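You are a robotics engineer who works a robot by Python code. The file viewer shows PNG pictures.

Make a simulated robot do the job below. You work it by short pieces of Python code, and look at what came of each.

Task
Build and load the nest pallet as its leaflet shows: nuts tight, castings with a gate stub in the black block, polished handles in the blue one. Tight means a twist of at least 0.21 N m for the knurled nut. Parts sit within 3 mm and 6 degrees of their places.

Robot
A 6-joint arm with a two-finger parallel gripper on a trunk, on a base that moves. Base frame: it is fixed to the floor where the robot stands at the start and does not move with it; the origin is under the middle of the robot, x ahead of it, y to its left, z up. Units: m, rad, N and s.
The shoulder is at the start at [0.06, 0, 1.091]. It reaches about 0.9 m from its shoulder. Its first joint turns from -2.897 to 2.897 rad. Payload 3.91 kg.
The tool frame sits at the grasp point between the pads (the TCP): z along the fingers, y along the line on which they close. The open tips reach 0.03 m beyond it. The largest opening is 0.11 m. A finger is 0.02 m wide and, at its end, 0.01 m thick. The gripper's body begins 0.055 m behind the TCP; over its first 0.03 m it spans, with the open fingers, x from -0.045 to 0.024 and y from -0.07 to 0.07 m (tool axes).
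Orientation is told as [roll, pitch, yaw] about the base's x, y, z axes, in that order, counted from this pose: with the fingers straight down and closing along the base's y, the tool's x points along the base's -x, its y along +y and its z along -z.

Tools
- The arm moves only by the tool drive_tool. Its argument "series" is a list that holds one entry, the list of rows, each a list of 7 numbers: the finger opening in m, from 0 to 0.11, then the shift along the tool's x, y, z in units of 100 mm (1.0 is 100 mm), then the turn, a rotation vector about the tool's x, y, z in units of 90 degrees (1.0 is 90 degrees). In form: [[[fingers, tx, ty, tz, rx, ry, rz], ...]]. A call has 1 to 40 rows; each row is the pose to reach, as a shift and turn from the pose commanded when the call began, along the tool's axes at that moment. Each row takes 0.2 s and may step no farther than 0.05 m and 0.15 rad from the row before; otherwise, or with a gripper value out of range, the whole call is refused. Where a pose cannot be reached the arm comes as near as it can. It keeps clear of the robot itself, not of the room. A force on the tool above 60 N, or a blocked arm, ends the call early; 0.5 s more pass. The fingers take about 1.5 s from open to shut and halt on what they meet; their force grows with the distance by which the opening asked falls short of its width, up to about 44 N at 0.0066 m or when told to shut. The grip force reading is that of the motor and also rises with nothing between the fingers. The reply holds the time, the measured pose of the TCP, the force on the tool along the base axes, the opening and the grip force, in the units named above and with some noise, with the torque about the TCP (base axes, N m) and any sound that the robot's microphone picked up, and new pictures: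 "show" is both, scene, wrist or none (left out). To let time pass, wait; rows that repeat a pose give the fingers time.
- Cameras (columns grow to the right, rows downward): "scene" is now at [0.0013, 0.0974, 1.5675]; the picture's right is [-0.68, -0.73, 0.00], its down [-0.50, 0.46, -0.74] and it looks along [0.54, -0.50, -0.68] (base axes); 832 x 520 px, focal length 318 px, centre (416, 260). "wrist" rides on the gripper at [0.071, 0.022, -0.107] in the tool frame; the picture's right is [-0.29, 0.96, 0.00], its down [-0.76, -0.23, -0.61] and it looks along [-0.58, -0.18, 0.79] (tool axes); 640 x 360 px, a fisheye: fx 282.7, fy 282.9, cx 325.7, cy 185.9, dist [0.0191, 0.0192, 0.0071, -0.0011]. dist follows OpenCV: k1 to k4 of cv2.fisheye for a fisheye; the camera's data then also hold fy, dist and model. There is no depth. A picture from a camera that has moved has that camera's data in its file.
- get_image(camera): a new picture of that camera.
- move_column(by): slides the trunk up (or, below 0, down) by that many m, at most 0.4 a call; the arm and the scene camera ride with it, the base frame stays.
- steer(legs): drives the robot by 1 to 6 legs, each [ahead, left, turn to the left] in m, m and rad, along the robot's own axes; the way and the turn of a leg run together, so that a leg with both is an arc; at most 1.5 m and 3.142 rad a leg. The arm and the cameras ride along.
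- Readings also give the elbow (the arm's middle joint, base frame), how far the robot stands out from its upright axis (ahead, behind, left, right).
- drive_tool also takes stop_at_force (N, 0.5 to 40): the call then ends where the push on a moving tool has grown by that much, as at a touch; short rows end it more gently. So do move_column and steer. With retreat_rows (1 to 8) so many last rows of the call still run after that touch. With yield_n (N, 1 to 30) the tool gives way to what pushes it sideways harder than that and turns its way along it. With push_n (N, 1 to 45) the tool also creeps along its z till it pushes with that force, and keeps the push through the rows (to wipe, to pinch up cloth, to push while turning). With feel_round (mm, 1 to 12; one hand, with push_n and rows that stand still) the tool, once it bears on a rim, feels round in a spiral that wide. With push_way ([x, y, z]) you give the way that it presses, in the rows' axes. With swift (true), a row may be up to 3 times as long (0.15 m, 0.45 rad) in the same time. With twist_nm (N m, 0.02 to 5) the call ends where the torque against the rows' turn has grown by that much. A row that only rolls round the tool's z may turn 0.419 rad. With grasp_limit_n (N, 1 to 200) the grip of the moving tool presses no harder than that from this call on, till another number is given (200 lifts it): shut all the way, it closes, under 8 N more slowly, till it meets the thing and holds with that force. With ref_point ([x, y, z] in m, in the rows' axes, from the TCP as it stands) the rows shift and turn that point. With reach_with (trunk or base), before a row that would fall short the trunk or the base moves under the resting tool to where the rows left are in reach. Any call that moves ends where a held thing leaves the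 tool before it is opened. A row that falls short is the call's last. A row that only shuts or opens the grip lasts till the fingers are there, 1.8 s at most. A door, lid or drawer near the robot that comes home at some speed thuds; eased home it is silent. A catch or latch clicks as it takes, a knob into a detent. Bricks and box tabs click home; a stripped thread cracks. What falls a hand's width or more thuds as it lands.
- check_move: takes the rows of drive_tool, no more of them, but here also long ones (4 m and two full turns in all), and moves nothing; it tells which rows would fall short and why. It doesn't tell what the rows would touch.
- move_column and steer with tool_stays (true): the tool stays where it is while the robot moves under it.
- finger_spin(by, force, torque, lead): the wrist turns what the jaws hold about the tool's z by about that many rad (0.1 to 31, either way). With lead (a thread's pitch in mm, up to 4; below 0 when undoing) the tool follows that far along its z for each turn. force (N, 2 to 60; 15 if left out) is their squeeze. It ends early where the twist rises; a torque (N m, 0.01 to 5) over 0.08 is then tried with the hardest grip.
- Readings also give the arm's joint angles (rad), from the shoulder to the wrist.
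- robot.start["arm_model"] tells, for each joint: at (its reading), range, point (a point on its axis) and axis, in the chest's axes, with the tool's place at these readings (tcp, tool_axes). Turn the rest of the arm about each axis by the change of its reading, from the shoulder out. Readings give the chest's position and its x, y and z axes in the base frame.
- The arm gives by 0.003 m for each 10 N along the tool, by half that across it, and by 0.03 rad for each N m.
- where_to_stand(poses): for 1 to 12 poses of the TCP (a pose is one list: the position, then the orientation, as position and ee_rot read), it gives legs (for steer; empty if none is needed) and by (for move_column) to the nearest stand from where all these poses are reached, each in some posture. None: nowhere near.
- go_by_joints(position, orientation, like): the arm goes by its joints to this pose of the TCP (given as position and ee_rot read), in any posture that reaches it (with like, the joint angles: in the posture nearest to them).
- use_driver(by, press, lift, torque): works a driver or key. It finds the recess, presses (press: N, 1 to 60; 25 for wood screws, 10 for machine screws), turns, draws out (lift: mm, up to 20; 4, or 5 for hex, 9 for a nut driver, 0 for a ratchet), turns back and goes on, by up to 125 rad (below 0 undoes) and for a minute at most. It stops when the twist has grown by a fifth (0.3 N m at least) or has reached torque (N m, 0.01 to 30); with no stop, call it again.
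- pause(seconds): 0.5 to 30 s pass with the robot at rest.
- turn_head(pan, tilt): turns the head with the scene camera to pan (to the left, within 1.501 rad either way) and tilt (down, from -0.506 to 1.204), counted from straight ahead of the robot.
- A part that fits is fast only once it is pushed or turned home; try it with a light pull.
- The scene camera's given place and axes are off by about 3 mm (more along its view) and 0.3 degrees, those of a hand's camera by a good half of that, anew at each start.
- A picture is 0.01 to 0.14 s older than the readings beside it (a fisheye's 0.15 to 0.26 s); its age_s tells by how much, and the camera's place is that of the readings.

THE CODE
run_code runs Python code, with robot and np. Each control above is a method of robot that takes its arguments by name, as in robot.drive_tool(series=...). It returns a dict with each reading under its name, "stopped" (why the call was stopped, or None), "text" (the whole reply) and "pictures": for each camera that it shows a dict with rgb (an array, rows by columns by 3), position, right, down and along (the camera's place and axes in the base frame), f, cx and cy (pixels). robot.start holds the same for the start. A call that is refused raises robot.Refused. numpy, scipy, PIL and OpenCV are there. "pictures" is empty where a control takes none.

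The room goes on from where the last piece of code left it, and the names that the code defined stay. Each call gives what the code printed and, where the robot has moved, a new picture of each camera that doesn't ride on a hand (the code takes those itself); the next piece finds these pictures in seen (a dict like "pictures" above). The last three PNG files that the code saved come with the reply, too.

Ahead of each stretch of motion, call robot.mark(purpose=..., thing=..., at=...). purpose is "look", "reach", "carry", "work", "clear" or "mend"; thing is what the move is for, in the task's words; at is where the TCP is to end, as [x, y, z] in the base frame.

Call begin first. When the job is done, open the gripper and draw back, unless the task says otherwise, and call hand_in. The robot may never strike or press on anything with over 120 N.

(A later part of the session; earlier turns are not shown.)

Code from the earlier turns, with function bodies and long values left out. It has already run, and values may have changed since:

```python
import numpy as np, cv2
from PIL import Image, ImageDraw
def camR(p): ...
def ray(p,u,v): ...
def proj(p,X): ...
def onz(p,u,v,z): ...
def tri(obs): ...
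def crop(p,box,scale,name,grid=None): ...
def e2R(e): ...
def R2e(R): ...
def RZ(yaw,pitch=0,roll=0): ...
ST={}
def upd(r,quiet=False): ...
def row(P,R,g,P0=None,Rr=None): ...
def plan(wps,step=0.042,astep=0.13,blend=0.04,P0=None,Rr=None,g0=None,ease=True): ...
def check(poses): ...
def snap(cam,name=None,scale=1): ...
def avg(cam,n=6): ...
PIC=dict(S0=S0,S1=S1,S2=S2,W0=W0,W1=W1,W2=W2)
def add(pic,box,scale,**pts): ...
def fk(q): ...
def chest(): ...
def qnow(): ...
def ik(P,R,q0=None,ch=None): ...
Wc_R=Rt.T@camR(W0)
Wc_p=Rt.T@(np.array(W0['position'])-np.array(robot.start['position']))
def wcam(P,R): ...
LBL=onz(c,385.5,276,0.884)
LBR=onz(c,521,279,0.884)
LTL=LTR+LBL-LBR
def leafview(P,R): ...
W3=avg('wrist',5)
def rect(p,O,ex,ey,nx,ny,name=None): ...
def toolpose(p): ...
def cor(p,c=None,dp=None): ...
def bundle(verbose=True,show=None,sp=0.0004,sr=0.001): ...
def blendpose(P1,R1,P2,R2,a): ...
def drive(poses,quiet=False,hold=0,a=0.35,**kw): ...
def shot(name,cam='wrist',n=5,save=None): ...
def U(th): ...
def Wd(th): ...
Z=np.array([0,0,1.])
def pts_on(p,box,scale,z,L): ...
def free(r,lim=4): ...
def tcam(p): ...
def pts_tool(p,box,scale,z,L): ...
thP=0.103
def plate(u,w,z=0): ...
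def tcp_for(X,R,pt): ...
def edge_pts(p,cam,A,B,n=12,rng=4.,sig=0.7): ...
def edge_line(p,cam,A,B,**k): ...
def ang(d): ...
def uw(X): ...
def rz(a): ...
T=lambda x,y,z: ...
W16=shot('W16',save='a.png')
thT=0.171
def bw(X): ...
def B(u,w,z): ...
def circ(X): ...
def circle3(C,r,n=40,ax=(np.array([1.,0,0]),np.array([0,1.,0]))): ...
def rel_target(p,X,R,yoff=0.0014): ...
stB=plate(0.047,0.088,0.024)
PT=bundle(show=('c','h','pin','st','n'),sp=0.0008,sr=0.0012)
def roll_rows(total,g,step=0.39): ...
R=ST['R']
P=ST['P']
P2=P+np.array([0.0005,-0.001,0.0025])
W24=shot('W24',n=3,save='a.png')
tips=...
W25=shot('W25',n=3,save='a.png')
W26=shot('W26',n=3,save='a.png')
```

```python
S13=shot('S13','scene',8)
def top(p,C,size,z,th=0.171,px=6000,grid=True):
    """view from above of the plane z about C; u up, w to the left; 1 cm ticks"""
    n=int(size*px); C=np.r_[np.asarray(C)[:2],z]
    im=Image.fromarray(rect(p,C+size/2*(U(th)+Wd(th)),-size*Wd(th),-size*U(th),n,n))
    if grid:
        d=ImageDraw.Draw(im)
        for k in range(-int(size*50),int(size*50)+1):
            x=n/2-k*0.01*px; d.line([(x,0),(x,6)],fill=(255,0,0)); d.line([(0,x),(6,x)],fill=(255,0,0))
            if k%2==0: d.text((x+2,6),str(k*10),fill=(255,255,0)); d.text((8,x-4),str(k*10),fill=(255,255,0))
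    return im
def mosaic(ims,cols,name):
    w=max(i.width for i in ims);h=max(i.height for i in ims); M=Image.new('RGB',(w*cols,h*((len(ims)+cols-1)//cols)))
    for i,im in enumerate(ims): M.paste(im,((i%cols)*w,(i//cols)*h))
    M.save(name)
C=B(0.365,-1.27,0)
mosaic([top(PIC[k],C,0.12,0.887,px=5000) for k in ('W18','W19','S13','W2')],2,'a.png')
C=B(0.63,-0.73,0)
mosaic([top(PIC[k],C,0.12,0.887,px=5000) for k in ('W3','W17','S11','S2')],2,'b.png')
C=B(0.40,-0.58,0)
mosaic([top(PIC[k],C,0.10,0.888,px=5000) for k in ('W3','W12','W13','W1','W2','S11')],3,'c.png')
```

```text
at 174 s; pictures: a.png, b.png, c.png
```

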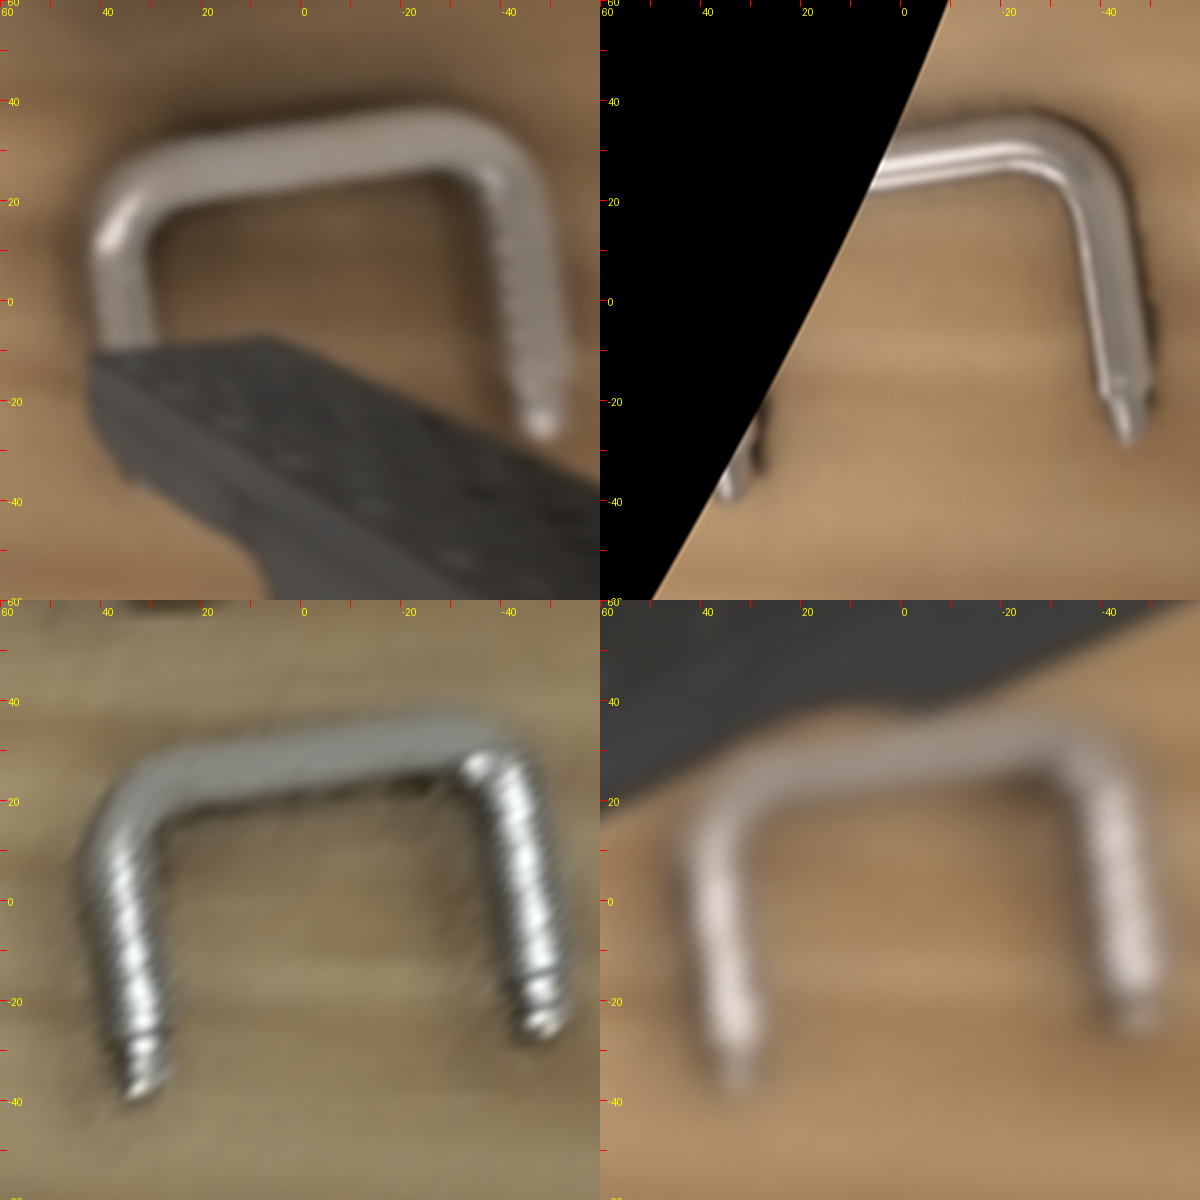

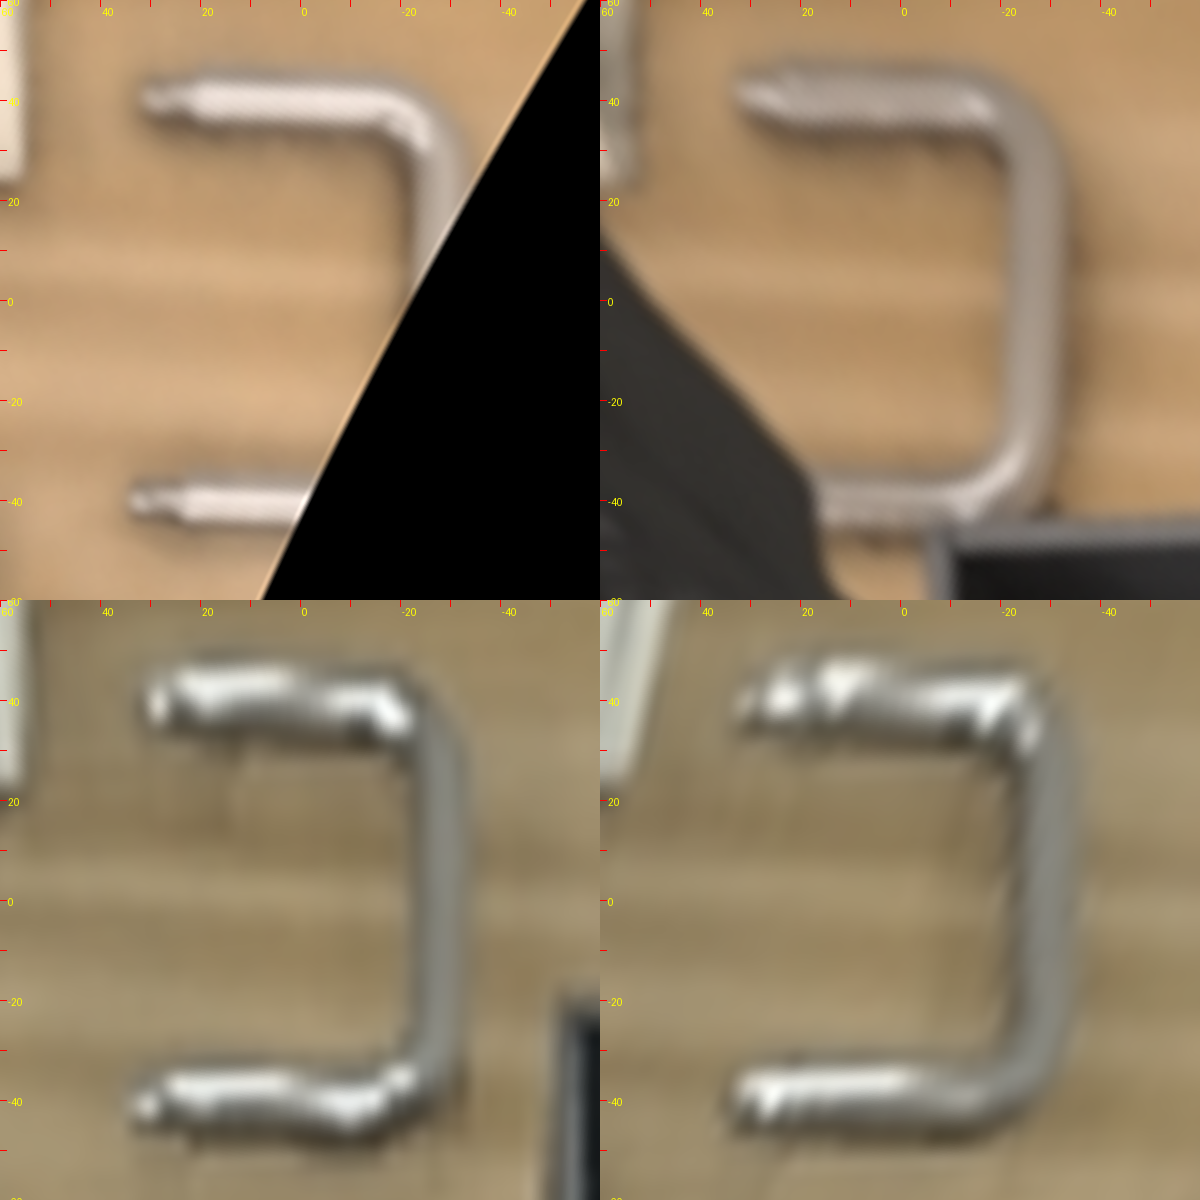

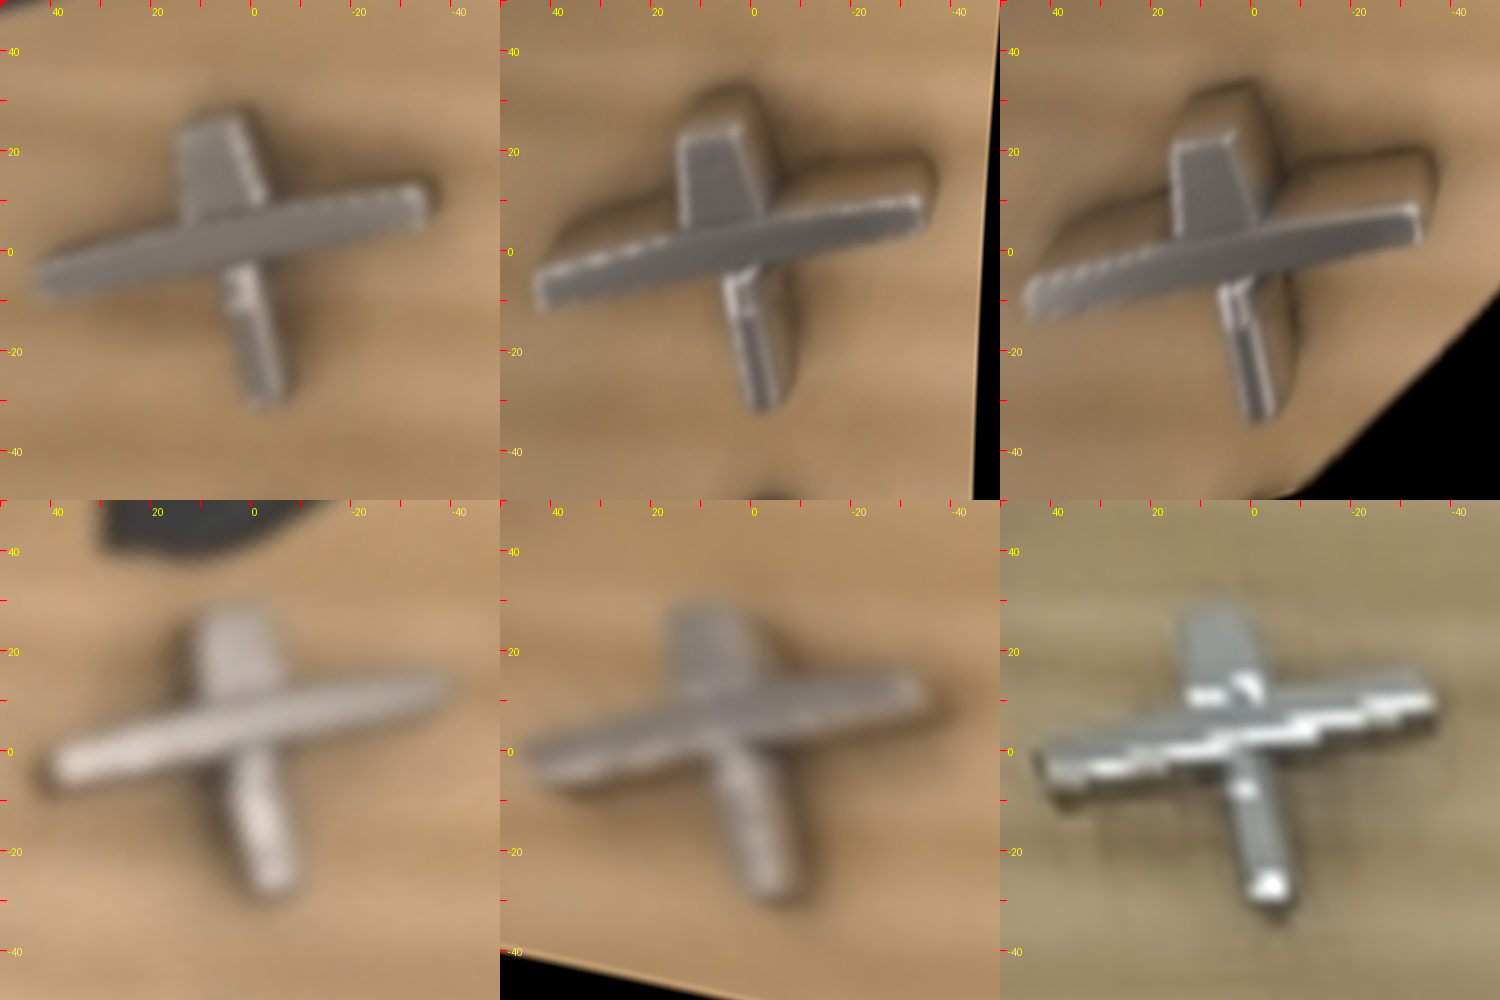

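```python
ZT=0.881
def boxpts(x0,x1,y0,y1,z0,z1,d=0.004):
    xs=np.linspace(x0,x1,max(2,int((x1-x0)/d)+1));ys=np.linspace(y0,y1,max(2,int((y1-y0)/d)+1));zs=np.linspace(z0,z1,max(2,int((z1-z0)/d)+1))
    G=np.stack(np.meshgrid(xs,ys,zs,indexing='ij'),-1); m=np.ones(G.shape[:3],bool); m[1:-1,1:-1,1:-1]=False
    return G[m]
def cylpts(r,z0,z1,d=0.008):
    return np.vstack([circle3([0,0,z],r,24) for z in np.linspace(z0,z1,max(2,int((z1-z0)/d)))])
def hand(g):
    H={}
    H['tips']=np.vstack([boxpts(-.01,.01,g/2,g/2+.01,.008,.03),boxpts(-.01,.01,-g/2-.01,-g/2,.008,.03)])
    H['fing']=np.vstack([boxpts(-.012,.012,g/2,g/2+.017,-.055,.008),boxpts(-.012,.012,-g/2-.017,-g/2,-.055,.008)])
    H['body']=np.vstack([boxpts(-.026,.026,-.072,.072,-.115,-.055,.006),boxpts(-.046,-.026,-.045,.045,-.115,-.055,.006)])
    H['wrist']=np.vstack([cylpts(.044,-.17,-.115),cylpts(.055,-.25,-.17)])
    H['cam']=np.vstack([Wc_p+boxpts(-.017,.017,-.017,.017,-.032,.002)@Wc_R.T,boxpts(.03,.08,.005,.03,-.135,-.115)])
    return H
def sd_box(X,c,th,h):
    L=(X-c)@rz(th); q=np.abs(L)-h; return np.linalg.norm(np.maximum(q,0),axis=-1)+np.minimum(q.max(-1),0)
def sd_cap(X,a,b,r):
    t=np.clip((X-a)@(b-a)/((b-a)@(b-a)),0,1); return np.linalg.norm(X-a-t[:,None]*(b-a),axis=-1)-r
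def bbox(u0,u1,w0,w1,z1,z0=ZT): return lambda X: sd_box(X,B((u0+u1)/2,(w0+w1)/2,(z0+z1)/2),thT,np.array([u1-u0,w1-w0,z1-z0])/2)
def pbox(u0,u1,w0,w1,z0,z1): return lambda X: sd_box(X,plate((u0+u1)/2,(w0+w1)/2,(z0+z1)/2),thP,np.array([u1-u0,w1-w0,z1-z0])/2)
nL=np.cross(LBR-LBL,LTL-LBL); nL/=np.linalg.norm(nL)
def sd_leaf(X):
    ex=(LBR-LBL);ey=(LTL-LBL); Rl=np.array([ex/np.linalg.norm(ex),ey/np.linalg.norm(ey),nL]).T
    q=np.abs((X-(LBL+ex/2+ey/2))@Rl)-np.array([np.linalg.norm(ex)/2,np.linalg.norm(ey)/2,.002]); return np.linalg.norm(np.maximum(q,0),axis=-1)+np.minimum(q.max(-1),0)
def sd_U(s): return lambda X: np.min([sd_cap(X,plate(-.04,s*.128,0),plate(-.04,s*.128,.05),.006),sd_cap(X,plate(.04,s*.128,0),plate(.04,s*.128,.05),.006),sd_cap(X,plate(-.04,s*.128,.05),plate(.04,s*.128,.05),.006)],0)
OB=dict(table=bbox(.256,.86,-1.451,-.179,ZT,ZT-.04),box=bbox(.333,.533,-.908,-.777,.978),stubB=lambda X:sd_cap(X,B(.53,-.84,.93),B(.545,-.84,.93),.031),stubF=lambda X:sd_cap(X,B(.325,-.846,.93),B(.34,-.846,.93),.031),
 lid=bbox(.50,.71,-1.065,-.935,.89),lidh=bbox(.555,.655,-1.01,-.99,.93),rack=bbox(.515,.68,-1.25,-1.12,.968),rackb=bbox(.47,.72,-1.25,-1.115,.888),wall=lambda X:X@Wd(thT)+1.465,leaf=sd_leaf,
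 plate=pbox(-.098,.098,-.14,.14,-.014,0),blue=pbox(.027,.067,-.062,.062,0,.0375),black=pbox(-.067,-.027,-.062,.062,0,.0375),nutF=pbox(-.062,-.032,-.103,-.073,0,.052),nutB=pbox(.032,.062,.073,.103,0,.052))
def clear(P,R,g,skip=(),extra=None,top=4):
    out=[]
    for hn,Hp in hand(g).items():
        X=np.asarray(P)+Hp@R.T
        for on,f in {**OB,**(extra or {})}.items():
            if on in skip or (hn,on) in skip: continue
            out.append((round(float(f(X).min()),4),hn,on))
    return sorted(out)[:top]
def grasp(C,a,alpha,camup=True,h=0.0012):
    """tool pose whose lowest pad corner is h over the table, under the point C; a: direction of the stem or legs"""
    a=np.asarray(a,float); z=-np.cos(alpha)*Z+np.sin(alpha)*a; xu=np.cos(alpha)*a+np.sin(alpha)*Z
    x=xu if camup else -xu; R=np.array([x,np.cross(z,x),z]).T
    corner=np.r_[np.asarray(C)[:2],ZT+h]
    return corner+0.01*xu-0.029*z,R
def stand_up(Pg,Rg,O,a,O2,n2):
    """pose after turning the part so that a is down, its upper face looks along n2, and its point O is at O2"""
    F1=np.array([a,Z,np.cross(a,Z)]).T; F2=np.array([-Z,n2,np.cross(-Z,n2)]).T; Q=F2@F1.T
    return O2+Q@(Pg-O),Q@Rg
def chest_at(u,w,hd=0.162,z=1.091): return B(u,w,z),rz(hd)
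def ikm(P,R,ch):
    best=None
    for j4 in (0,1.2,-1.2):
        for j6 in (0,2,-2):
            Pl=ch[1].T@(P-R[:,2]*.205-ch[0]); j1=-np.arctan2(Pl[1],Pl[0]-.06)
            q,e=ik(P,R,q0=np.array([j1,.8,1.1,j4,1.2,j6]),ch=ch)
            if q[4]>0 and (best is None or e<best[1]-1e-6): best=(q,e)
            if best and best[1]<1e-6: return best[0].round(2),'ok'
    return best[0].round(2),round(best[1],3)
rad=np.radians
aU1=Wd(thT+0.02); cU1=B(0.630,-0.757,ZT+.006)   # middle of the bar
aU2=-U(thT+0.135); cU2=B(0.365+0.028,-1.27-0.003,ZT+.006)
for al in (20,25,30,35):
    Pg,Rg=grasp(cU1+0.021*aU1,aU1,rad(al),camup=False)
    Pp,Rp=stand_up(Pg,Rg,cU1,aU1,plate(0,.128,.05),Wd(thP))
    print(al,'U1 pick',clear(Pg,Rg,.11,skip=[('tips','table')],top=3),'place',clear(Pp,Rp,.11,top=3))
    for st in ((-0.03,-0.45),(-0.03,-0.52)): print('    ',st,ikm(Pg,Rg,chest_at(*st)),ikm(Pp,Rp,chest_at(*st)),ikm(Pp+.04*Z,Rp,chest_at(*st)))
    Pg,Rg=grasp(cU2+0.021*aU2,aU2,rad(al),camup=False)
    Pp,Rp=stand_up(Pg,Rg,cU2,aU2,plate(0,-.128,.05),-Wd(thP))
    print(al,'U2 pick',clear(Pg,Rg,.11,skip=[('tips','table')],top=3),'place',clear(Pp,Rp,.11,top=3))
    for st in ((-0.03,-0.80),(-0.03,-0.86)): print('    ',st,ikm(Pg,Rg,chest_at(*st)),ikm(Pp,Rp,chest_at(*st)))
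```

```text
20 U1 pick [(0.0202, 'fing', 'table'), (0.0254, 'body', 'box'), (0.0267, 'fing', 'box')] place [(0.0099, 'tips', 'plate'), (0.0187, 'fing', 'plate'), (0.0193, 'tips', 'nutB')]
     (-0.03, -0.45) (array([ 0.52,  1.53,  0.04,  0.3 ,  1.75, -2.1 ]), 'ok') (array([-0.82,  1.34,  0.8 , -0.72,  2.01, -0.63]), 'ok') (array([-0.82,  1.25,  0.87, -0.73,  2.01, -0.66]), np.float64(0.029))
     (-0.03, -0.52) (array([ 0.43,  1.32,  0.48,  0.31,  1.51, -2.08]), 'ok') (array([-0.9 ,  1.39,  0.66, -0.7 ,  2.01, -0.65]), np.float64(0.14)) (array([-0.91,  1.29,  0.72, -0.72,  2.01, -0.67]), np.float64(0.167))
20 U2 pick [(0.0202, 'fing', 'table'), (0.0281, 'cam', 'rack'), (0.0745, 'wrist', 'rack')] place [(0.0099, 'tips', 'plate'), (0.0184, 'wrist', 'box'), (0.0187, 'fing', 'plate')]
     (-0.03, -0.8) (array([ 0.84,  1.17,  0.8 , -0.29,  1.39,  2.25]), 'ok') (array([-0.28,  0.99,  1.76,  1.75,  1.12,  0.41]), 'ok')
     (-0.03, -0.86) (array([ 0.77,  1.05,  1.04, -0.29,  1.28,  2.34]), 'ok') (array([-0.42,  1.01,  1.69,  1.86,  1.05,  0.45]), 'ok')
25 U1 pick [(0.0194, 'fing', 'table'), (0.0254, 'body', 'box'), (0.0254, 'fing', 'box')] place [(0.0105, 'tips', 'plate'), (0.0193, 'tips', 'nutB'), (0.0213, 'fing', 'plate')]
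     (-0.03, -0.45) (array([ 0.55,  1.54,  0.03,  0.37,  1.77, -2.11]), np.float64(0.035)) (array([-0.81,  1.29,  0.85, -0.67,  1.94, -0.62]), 'ok') (array([-0.81,  1.22,  0.87, -0.69,  1.98, -0.65]), 'ok')
     (-0.03, -0.52) (array([ 0.46,  1.37,  0.4 ,  0.38,  1.59, -2.09]), 'ok') (array([-0.89,  1.38,  0.63, -0.66,  2.01, -0.65]), np.float64(0.085)) (array([-0.9 ,  1.28,  0.7 , -0.67,  2.01, -0.67]), np.float64(0.114))
25 U2 pick [(0.0194, 'fing', 'table'), (0.0204, 'cam', 'rack'), (0.0617, 'wrist', 'rack')] place [(0.0105, 'tips', 'plate'), (0.0193, 'tips', 'nutF'), (0.0213, 'fing', 'plate')]
     (-0.03, -0.8) (array([ 0.81,  1.21,  0.73, -0.35,  1.47,  2.27]), 'ok') (array([-0.3 ,  0.94,  1.77,  1.7 ,  1.03,  0.48]), 'ok')
     (-0.03, -0.86) (array([ 0.74,  1.09,  0.98, -0.34,  1.37,  2.38]), 'ok') (array([-0.44,  0.96,  1.69,  1.8 ,  0.96,  0.53]), 'ok')
30 U1 pick [(0.0184, 'fing', 'table'), (0.0199, 'body', 'stubB'), (0.0236, 'cam', 'stubB')] place [(0.0112, 'tips', 'plate'), (0.0193, 'tips', 'nutB'), (0.0239, 'fing', 'plate')]
     (-0.03, -0.45) (array([ 0.57,  1.55,  0.03,  0.44,  1.79, -2.11]), np.float64(0.072)) (array([-0.81,  1.24,  0.9 , -0.63,  1.86, -0.61]), 'ok') (array([-0.81,  1.17,  0.91, -0.64,  1.91, -0.64]), 'ok')
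     (-0.03, -0.52) (array([ 0.48,  1.43,  0.3 ,  0.45,  1.68, -2.09]), 'ok') (array([-0.88,  1.37,  0.61, -0.61,  2.01, -0.65]), np.float64(0.029)) (array([-0.88,  1.27,  0.67, -0.62,  2.01, -0.67]), np.float64(0.06))
30 U2 pick [(0.0168, 'cam', 'rack'), (0.0184, 'fing', 'table'), (0.0492, 'wrist', 'rack')] place [(0.0112, 'tips', 'plate'), (0.0193, 'tips', 'nutF'), (0.0239, 'fing', 'plate')]
     (-0.03, -0.8) (array([ 0.79,  1.26,  0.66, -0.41,  1.56,  2.29]), 'ok') (array([-0.32,  0.89,  1.77,  1.63,  0.94,  0.57]), 'ok')
     (-0.03, -0.86) (array([ 0.72,  1.14,  0.91, -0.39,  1.46,  2.4 ]), 'ok') (array([-0.46,  0.92,  1.69,  1.72,  0.87,  0.62]), 'ok')
35 U1 pick [(0.012, 'body', 'stubB'), (0.0173, 'fing', 'table'), (0.0219, 'cam', 'stubB')] place [(0.012, 'tips', 'plate'), (0.0194, 'tips', 'nutB'), (0.026, 'tips', 'table')]
     (-0.03, -0.45) (array([ 0.59,  1.56,  0.03,  0.51,  1.81, -2.12]), np.float64(0.108)) (array([-0.79,  1.19,  0.95, -0.58,  1.79, -0.6 ]), 'ok') (array([-0.79,  1.12,  0.96, -0.59,  1.84, -0.64]), 'ok')
     (-0.03, -0.52) (array([ 0.51,  1.5 ,  0.17,  0.53,  1.78, -2.08]), 'ok') (array([-0.87,  1.33,  0.63, -0.56,  1.97, -0.64]), 'ok') (array([-0.87,  1.26,  0.65, -0.57,  2.01, -0.67]), np.float64(0.005))
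35 U2 pick [(0.0112, 'cam', 'rack'), (0.0173, 'fing', 'table'), (0.0362, 'wrist', 'rack')] place [(0.012, 'tips', 'plate'), (0.0194, 'tips', 'nutF'), (0.026, 'tips', 'table')]
     (-0.03, -0.8) (array([ 0.77,  1.31,  0.58, -0.47,  1.65,  2.29]), 'ok') (array([-0.34,  0.85,  1.76,  1.55,  0.85,  0.67]), 'ok')
     (-0.03, -0.86) (array([ 0.7 ,  1.19,  0.85, -0.44,  1.55,  2.41]), 'ok') (array([-0.48,  0.88,  1.68,  1.61,  0.78,  0.74]), 'ok')
at 174 s; pictures: none, as the robot has not moved
```

```python
def rob(p,X,pos,hd): return rz(hd).T@(X-np.r_[pos[:2],0])
# trunk front from wrist pictures taken at one stand
print('trunk LED',rob(None,tri([(cor(W3),1228/2,226/2),(cor(W16),1151/2,2/2)])[0],[0.005,-0.545],0.157))
for al in (25,30):
    Pg,Rg=grasp(cU1+0.021*aU1,aU1,rad(al),camup=False)
    Pp,Rp=stand_up(Pg,Rg,cU1,aU1,plate(0,.128,.05),Wd(thP))
    for st in ((0.0,-0.47),(0.0,-0.49),(0.02,-0.47)): print(al,st,ikm(Pg,Rg,chest_at(*st)),ikm(Pg+.06*Z,Rg,chest_at(*st)),ikm(Pp+.03*Z,Rp,chest_at(*st)))
# crosses: centre of the bar, direction of the stem
def cr(l,r,s):
    c=(PT[l]+PT[r])/2; b=PT[l]-PT[r]; b[2]=0; a=np.cross(b,Z); a/=np.linalg.norm(a); a*=np.sign(a@(PT[s]-c)); return np.r_[c[:2],ZT+.006],a
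CR=dict(A=cr('Al','Ar','As'),B=cr('Bl','Br','Bs'),C=cr('Cl','Cr','Cs'),F=cr('Fl','Fr','Fs'),E=cr('Et','Eb','Es'))
CR['D']=(B(0.641,-0.855,ZT+.006),-Wd(thT-0.3))
UU=dict(UL=sd_U(1),UR=sd_U(-1))
for k,(c,a) in CR.items():
    Pg,Rg=grasp(c-0.017*a,a,rad(45))
    print(k,bw(c),np.degrees(np.arctan2(a@Wd(thT),a@U(thT))).round(),clear(Pg,Rg,.035,skip=[('tips','table'),('fing','table')],extra=UU,top=3),ikm(Pg,Rg,chest_at(0,-0.80)))
c,a=CR['A'];Pg,Rg=grasp(c-0.017*a,a,rad(45))
for u in (-.047,.047):
    for w in (.04,0,-.04):
        Pp,Rp=stand_up(Pg,Rg,c,a,plate(u,w,.036),-Wd(thP)); print(u,w,clear(Pp,Rp,.028,extra=UU,top=4),ikm(Pp,Rp,chest_at(0,-0.80)))
mosaic([top(PIC[k],B(0.64,-0.855,0),0.10,0.890,px=5000) for k in ('W17','S11')]+[top(PIC[k],B(0.395,-1.0,0),0.10,0.890,px=5000) for k in ('W2','S11')],2,'a.png')
```

```text
trunk LED [0.1459 0.1069 0.8563]
25 (0.0, -0.47) (array([ 0.55,  1.36,  0.41,  0.36,  1.61, -2.18]), 'ok') (array([ 0.55,  1.29,  0.38,  0.37,  1.71, -2.14]), 'ok') (array([-0.87,  1.22,  0.9 , -0.63,  1.98, -0.59]), 'ok')
25 (0.0, -0.49) (array([ 0.52,  1.32,  0.51,  0.37,  1.56, -2.17]), 'ok') (array([ 0.52,  1.24,  0.48,  0.37,  1.66, -2.13]), 'ok') (array([-0.9 ,  1.25,  0.84, -0.63,  2.01, -0.6 ]), np.float64(0.021))
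25 (0.02, -0.47) (array([ 0.56,  1.29,  0.56,  0.36,  1.54, -2.22]), 'ok') (array([ 0.56,  1.21,  0.54,  0.36,  1.64, -2.18]), 'ok') (array([-0.9 ,  1.19,  0.97, -0.6 ,  1.97, -0.55]), 'ok')
30 (0.0, -0.47) (array([ 0.57,  1.43,  0.3 ,  0.43,  1.71, -2.17]), 'ok') (array([ 0.57,  1.36,  0.27,  0.44,  1.81, -2.13]), 'ok') (array([-0.86,  1.17,  0.94, -0.59,  1.91, -0.58]), 'ok')
30 (0.0, -0.49) (array([ 0.54,  1.37,  0.42,  0.43,  1.65, -2.18]), 'ok') (array([ 0.54,  1.3 ,  0.39,  0.44,  1.74, -2.13]), 'ok') (array([-0.89,  1.21,  0.86, -0.58,  1.96, -0.59]), 'ok')
30 (0.02, -0.47) (array([ 0.59,  1.35,  0.47,  0.42,  1.64, -2.22]), 'ok') (array([ 0.58,  1.27,  0.45,  0.43,  1.73, -2.18]), 'ok') (array([-0.89,  1.14,  1.01, -0.56,  1.89, -0.54]), 'ok')
A [ 0.3127 -0.5804  0.887 ] 174.0 [(0.0323, 'body', 'UR'), (0.0351, 'body', 'table'), (0.0443, 'body', 'plate')] (array([-0.45,  0.94,  1.49,  0.38,  1.43,  0.35]), 'ok')
B [ 0.4034 -0.578   0.887 ] -169.0 [(0.0054, 'body', 'UR'), (0.0275, 'body', 'plate'), (0.0351, 'body', 'table')] (array([-0.47,  1.14,  1.04,  0.19,  1.73,  0.22]), 'ok')
C [ 0.4143 -0.6834  0.887 ] 173.0 [(0.0056, 'body', 'box'), (0.0351, 'body', 'table'), (0.0369, 'wrist', 'box')] (array([-0.19,  1.06,  1.23,  0.22,  1.62,  0.23]), 'ok')
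F [ 0.3642 -1.0967  0.887 ] 116.0 [(0.0299, 'body', 'rack'), (0.0351, 'body', 'table'), (0.0352, 'body', 'rackb')] (array([0.86, 1.17, 0.96, 0.18, 1.77, 0.22]), 'ok')
E [ 0.3979 -0.9989  0.887 ] -88.0 [(-0.0364, 'body', 'box'), (-0.0177, 'wrist', 'box'), (-0.0023, 'body', 'stubF')] (array([ 0.06,  0.76,  1.98, -1.28,  0.83, -0.56]), 'ok')
D [ 0.641 -0.855  0.887] -107.0 [(-0.0018, 'wrist', 'leaf'), (0.0351, 'body', 'table'), (0.0399, 'fing', 'stubB')] (array([-0.19,  1.32,  0.65, -0.68,  1.6 , -0.96]), 'ok')
-0.047 0.04 [(0.0007, 'tips', 'black'), (0.0148, 'fing', 'black'), (0.0216, 'cam', 'nutF'), (0.0243, 'cam', 'UR')] (array([-0.81,  0.79,  1.58,  1.34,  0.48, -1.85]), 'ok')
-0.047 0 [(0.0007, 'tips', 'black'), (0.0148, 'fing', 'black'), (0.0301, 'cam', 'UR'), (0.0337, 'fing', 'nutF')] (array([-0.75,  0.74,  1.68,  1.42,  0.51, -1.98]), 'ok')
-0.047 -0.04 [(0.0007, 'tips', 'black'), (0.0055, 'fing', 'nutF'), (0.009, 'tips', 'nutF'), (0.0152, 'fing', 'black')] (array([-0.68,  0.7 ,  1.78,  1.46,  0.55, -2.1 ]), 'ok')
0.047 0.04 [(0.0007, 'tips', 'blue'), (0.0148, 'fing', 'blue'), (0.018, 'cam', 'UR'), (0.0275, 'tips', 'nutB')] (array([-0.67,  0.92,  1.32,  1.1 ,  0.63, -1.68]), 'ok')
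0.047 0 [(0.0007, 'tips', 'blue'), (0.0148, 'fing', 'blue'), (0.0261, 'cam', 'UR'), (0.0356, 'body', 'nutF')] (array([-0.61,  0.87,  1.42,  1.16,  0.65, -1.79]), 'ok')
0.047 -0.04 [(0.0007, 'tips', 'blue'), (0.0152, 'fing', 'blue'), (0.0318, 'body', 'UR'), (0.0382, 'tips', 'plate')] (array([-0.55,  0.82,  1.52,  1.19,  0.67, -1.9 ]), 'ok')
at 174 s; pictures: a.png
```

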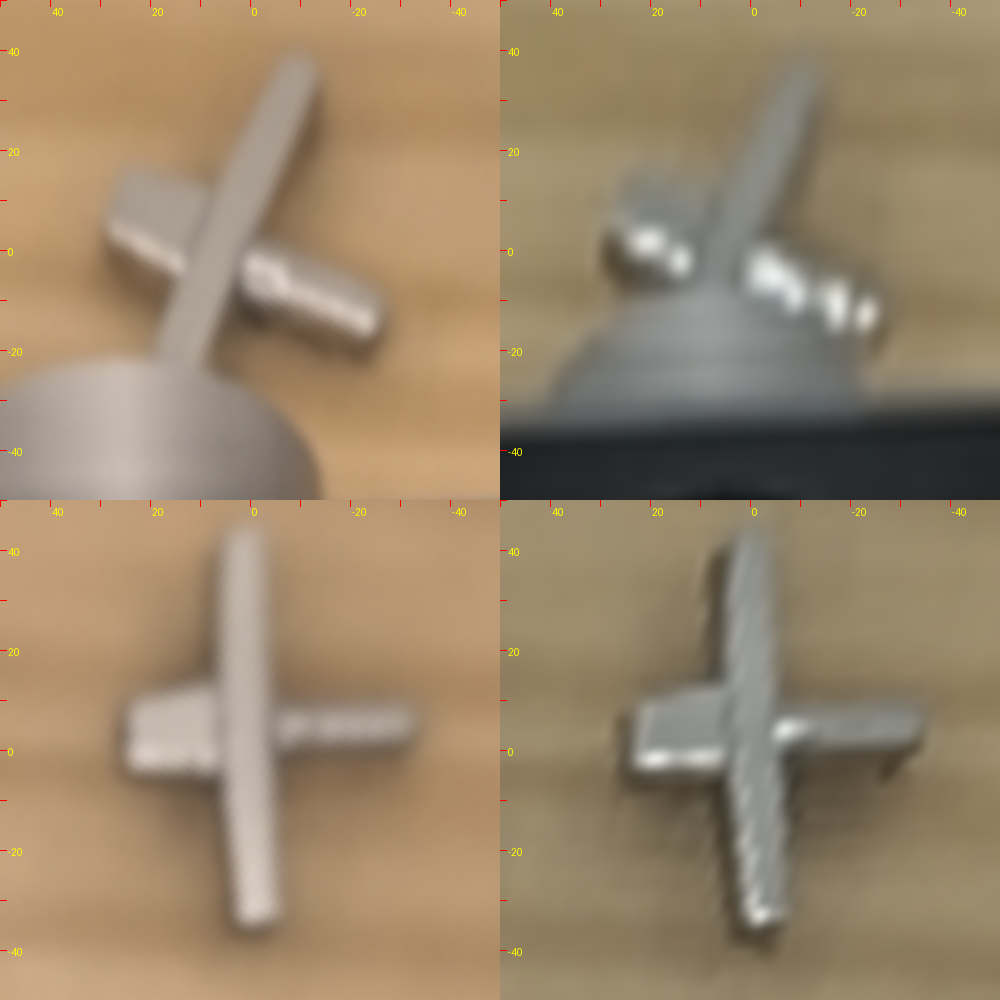

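```python
ST['g']=0.043
P=ST['P']; n1=PT['n1']; RN=RZ(0.0)
robot.mark(purpose='clear',thing='knurled nut',at=list(map(float,P+0.06*Z)))
ps1=plan([(P+0.085*Z,None,0.046),(B(0.41,-0.80,1.06),RZ(0.8),0.05),(n1+0.12*Wd(thT)+0.125*Z,RZ(0.1),0.05),(n1+0.052*Z,RN,0.05)],step=0.045,blend=0.04)
robot.mark(purpose='reach',thing='knurled nut',at=[float(n1[0]),float(n1[1]),0.94])
rc=check(ps1); print(min(clear(p,R,g,top=1) for p,R,g in ps1[3:]))
assert 'every row' in rc['text']
r=drive(ps1)
W27=shot('W27',save='a.png'); crop(W27,(260,60,400,200),6,'b.png',10)
S14=shot('S14','scene',8); crop(S14,(185,305,345,400),8,'c.png',10)
```

```text
every row is in reach
[(0.0454, 'tips', 'box')]
t 179.2 pos [0.6488, -1.1417, 0.972] rot [0.003, 0.004, 0.002] F [-0.1, -0.6, -0.1] T [0.0, 0.03, 0.02] w 0.0502 gf 0.0 stop None
    joint angles: [0.656, 0.845, 0.0, 1.192, 0.002, 1.108, -0.497]
    joints allow a turn about the tool's z of: [3.491, -2.443]
    stops so far: 1, the hardest at 70 N
W27 tool by camera [ 0.6486 -1.1422  0.9713] [0.0022 0.0047 0.003 ]
at 179 s; pictures: scene, a.png, b.png, c.png
```

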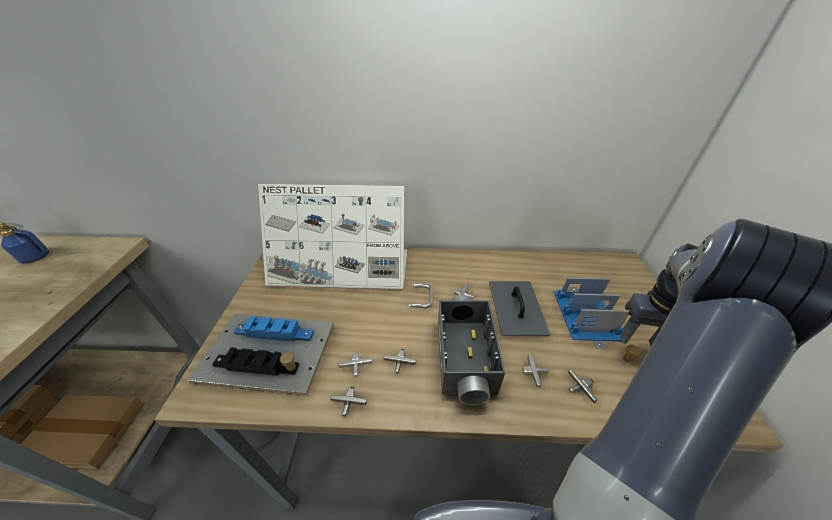

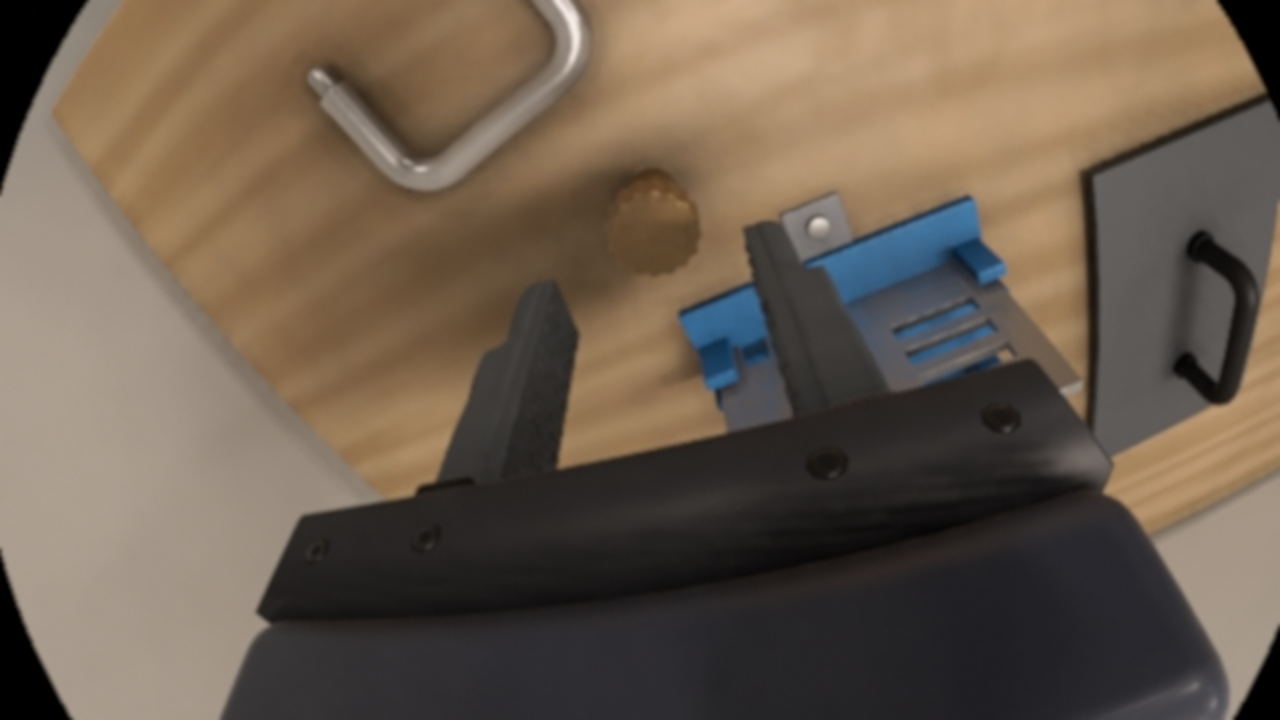

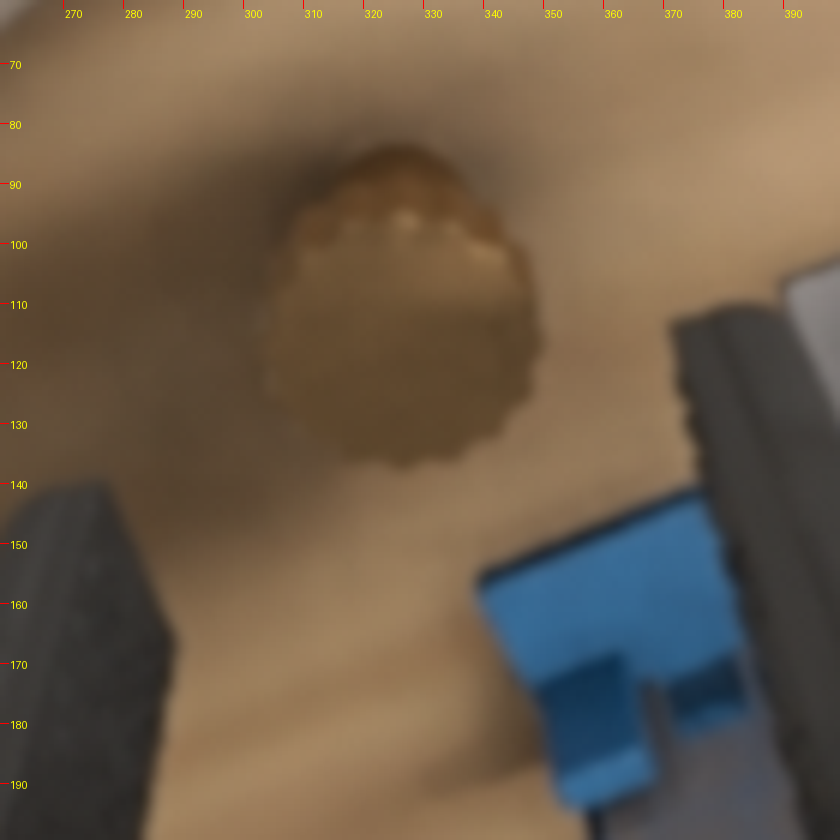

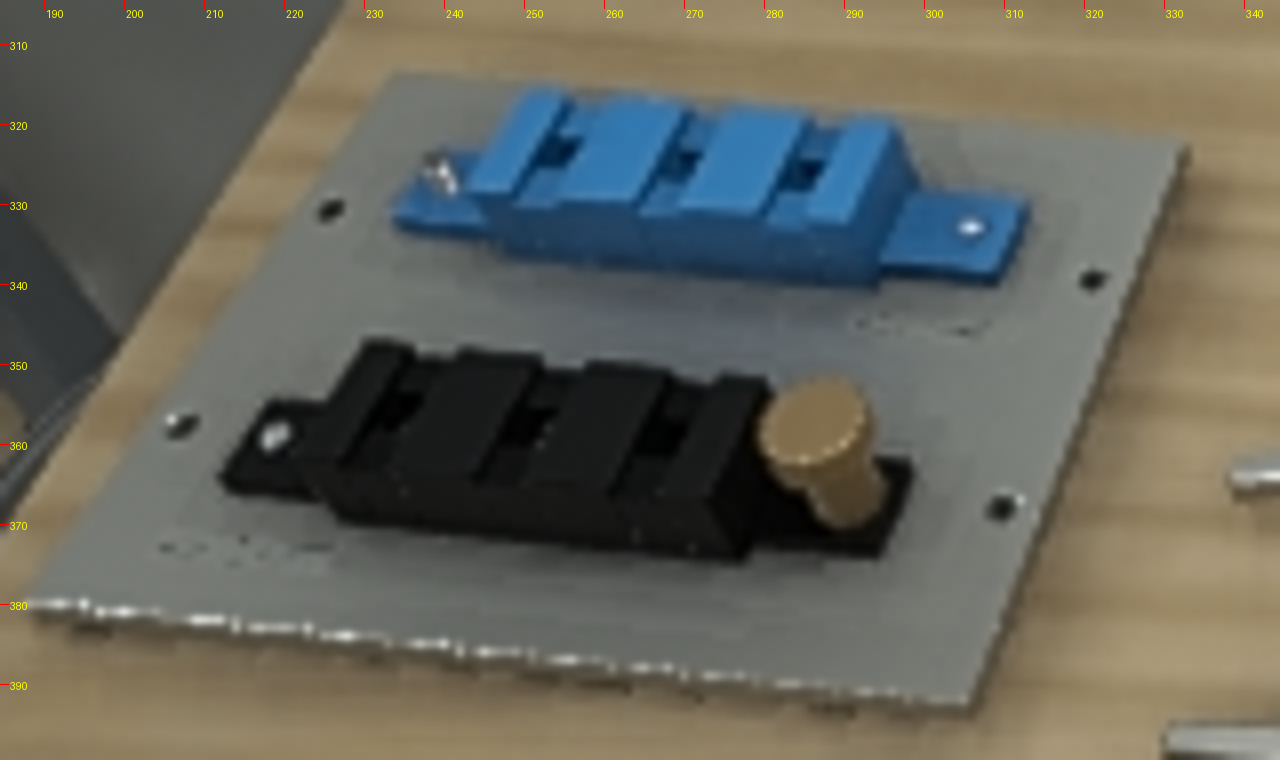

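```python
tips=[(405,209),(452,219),(497,244),(530,288),(544,343),(534,393),(503,434),(458,459),(403,469),(350,464),(303,440),(272,395),(266,335),(300,252),(348,222)]
for z in (0.9205,0.9215,0.9225): print(z,circ(pts_on(W27,(260,60),6,z,tips)))
cN=circ(pts_on(W27,(260,60),6,0.9215,tips))[0]
gN=rel_target(W27,np.r_[cN,0.9405],RN)+0.0009*RN[:,0]; print(gN,ST['P'])
ps=plan([(gN+0.017*Z,RN,0.045),(gN,RN,0.042)],step=0.008,blend=0.005,ease=False)
r=drive(ps,stop_at_force=6)
W28a=shot('W28a',n=3); a=crop(W28a,(260,60,400,200),6,'b.png',10)
def overlay(im,box,scale,cam,curves,col=(0,255,0)):
    d=ImageDraw.Draw(im)
    for X in curves:
        uv=proj(cam,np.asarray(X)); d.line([tuple((q-np.array(box[:2])+.5)*scale) for q in uv],fill=col)
    return im
overlay(a,(260,60),6,tcam(W28a),[circle3([-0.0009,0.0014,0.019],0.0144),circle3([-0.0009,0.0014,0.0592],0.0087)]).save('b.png')
```

```text
0.9205 (array([ 0.6452, -1.14  ]), np.float64(0.014323766396415716))
0.9215 (array([ 0.6448, -1.1399]), np.float64(0.01423328777748569))
0.9225 (array([ 0.6444, -1.1398]), np.float64(0.01414280915866407))
[ 0.6426 -1.1414  0.9417] [ 0.6472 -1.1424  0.9725]
t 181.1 pos [0.644, -1.1422, 0.9389] rot [0.003, -0.002, 0.002] F [1.0, 0.4, -0.5] T [0.01, -0.03, -0.01] w 0.0422 gf 0.1 stop None
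    joint angles: [0.661, 0.883, 0.0, 1.234, 0.007, 1.026, -0.508]
    joints allow a turn about the tool's z of: [3.491, -2.443]
    stops so far: 1, the hardest at 70 N
W28a tool by camera [ 0.643  -1.1411  0.9406] [ 0.0049 -0.0007  0.0029]
at 181 s; pictures: scene, b.png
```

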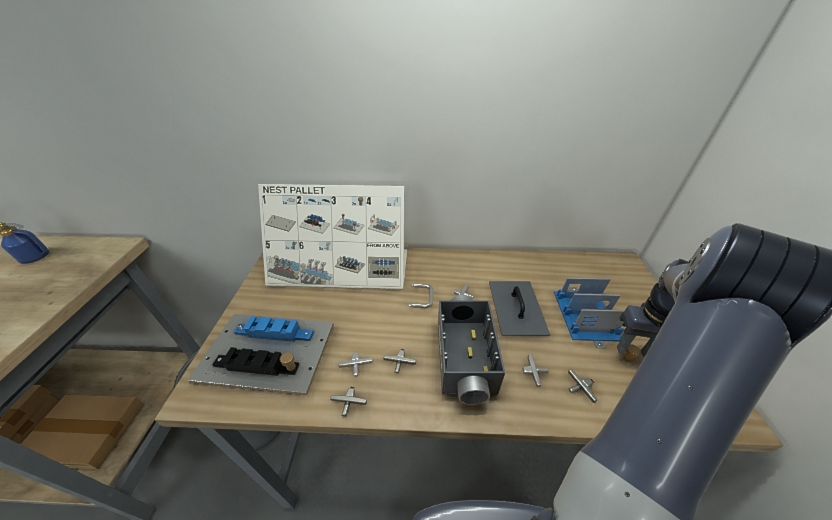

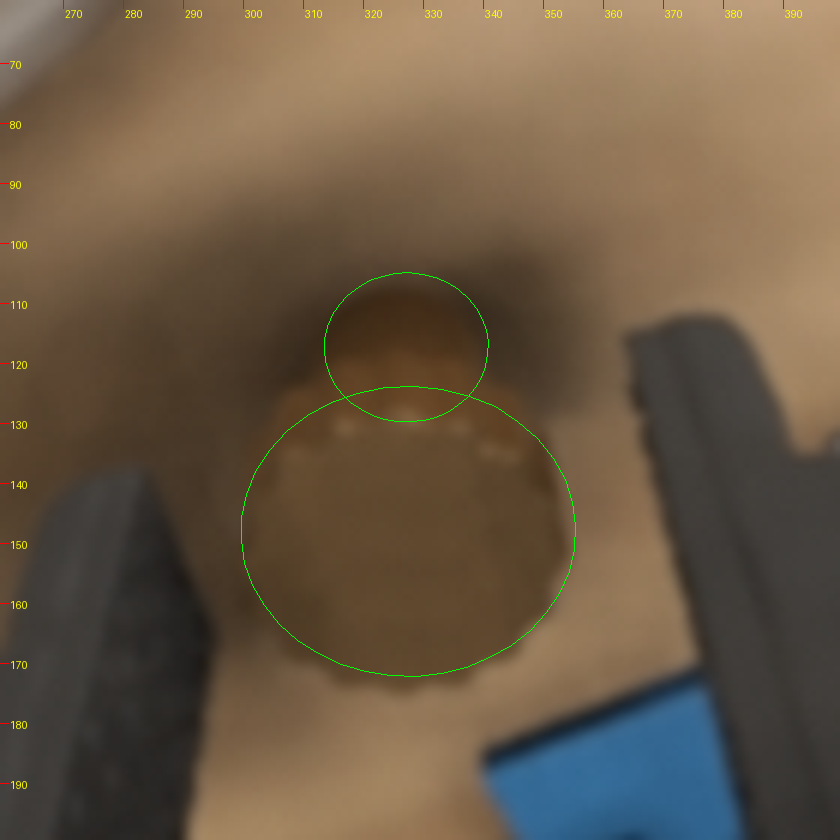

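```python
tips=[(405,412),(345,420),(463,420),(294,450),(515,447),(550,495),(568,550),(556,612),(520,658),(470,685),(405,694),(337,684),(285,655)]
cn,rn=circ(pts_tool(W28a,(260,60),6,0.018,tips)); print(cn,rn)
d=np.r_[cn-[-0.0009,0.0014],0]; assert np.linalg.norm(d)<0.004
R=ST['R']; P=ST['P']+R@d
r=drive([(P,R,0.039),(P,R,0.034),(P,R,0.0),(P,R,0.0)])
W28=shot('W28',n=3); a=crop(W28,(260,60,400,200),6,'b.png',10)
overlay(a,(260,60),6,tcam(W28),[circle3([-0.0009,0.0014,0.018],0.0144),circle3([-0.0009,0.0014,0.0582],0.0087)]).save('b.png')
assert 0.025<r['grip_width']<0.030
robot.mark(purpose='carry',thing='knurled nut',at=list(map(float,stB+0.05*Z)))
ps=plan([(P+0.07*Z,None,0.0),(B(0.42,-1.10,1.065),RZ(0.7),0.0),(B(0.42,-0.80,1.07),RZ(2.0),0.0)],step=0.045,astep=0.145,blend=0.04)
print(min(clear(p,R_,0.028,top=1) for p,R_,g in ps[2:]))
r=drive(ps)
print(bw(np.array(r['chest position'])),r['chest axes'])
```

```text
[-0.0024  0.0005] 0.01422972943347984
t 182.4 pos [0.6462, -1.1436, 0.9404] rot [0.008, 0.001, 0.004] F [-0.1, 0.7, 0.4] T [0.02, 0.01, 0.01] w 0.0272 gf 44.1 stop None
    mean force: [0.23, 0.12, -0.27]
    joint angles: [0.661, 0.887, 0.0, 1.222, 0.007, 1.035, -0.506]
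    joints allow a turn about the tool's z of: [3.491, -2.443]
    stops so far: 1, the hardest at 70 N
W28 tool by camera [ 0.6458 -1.1425  0.9404] [0.007  0.0029 0.0033]
[(0.0603, 'tips', 'box')]
t 187.0 pos [0.5508, -0.7167, 1.0688] rot [0.001, -0.002, 1.998] F [0.0, 0.7, -0.6] T [0.02, 0.0, -0.02] w 0.0272 gf 44.5 stop None
    joint angles: [-0.26, 0.407, 0.0, 1.581, 0.003, 1.155, -1.58]
    joints allow a turn about the tool's z of: [4.538, -1.396]
    stops so far: 1, the hardest at 70 N
[-0.038  -0.9009  1.091 ] [[0.9871, 0.1603, -0.0006], [-0.1603, 0.9871, -0.0007], [0.0005, 0.0008, 1.0]]
at 187 s; pictures: scene, b.png
```

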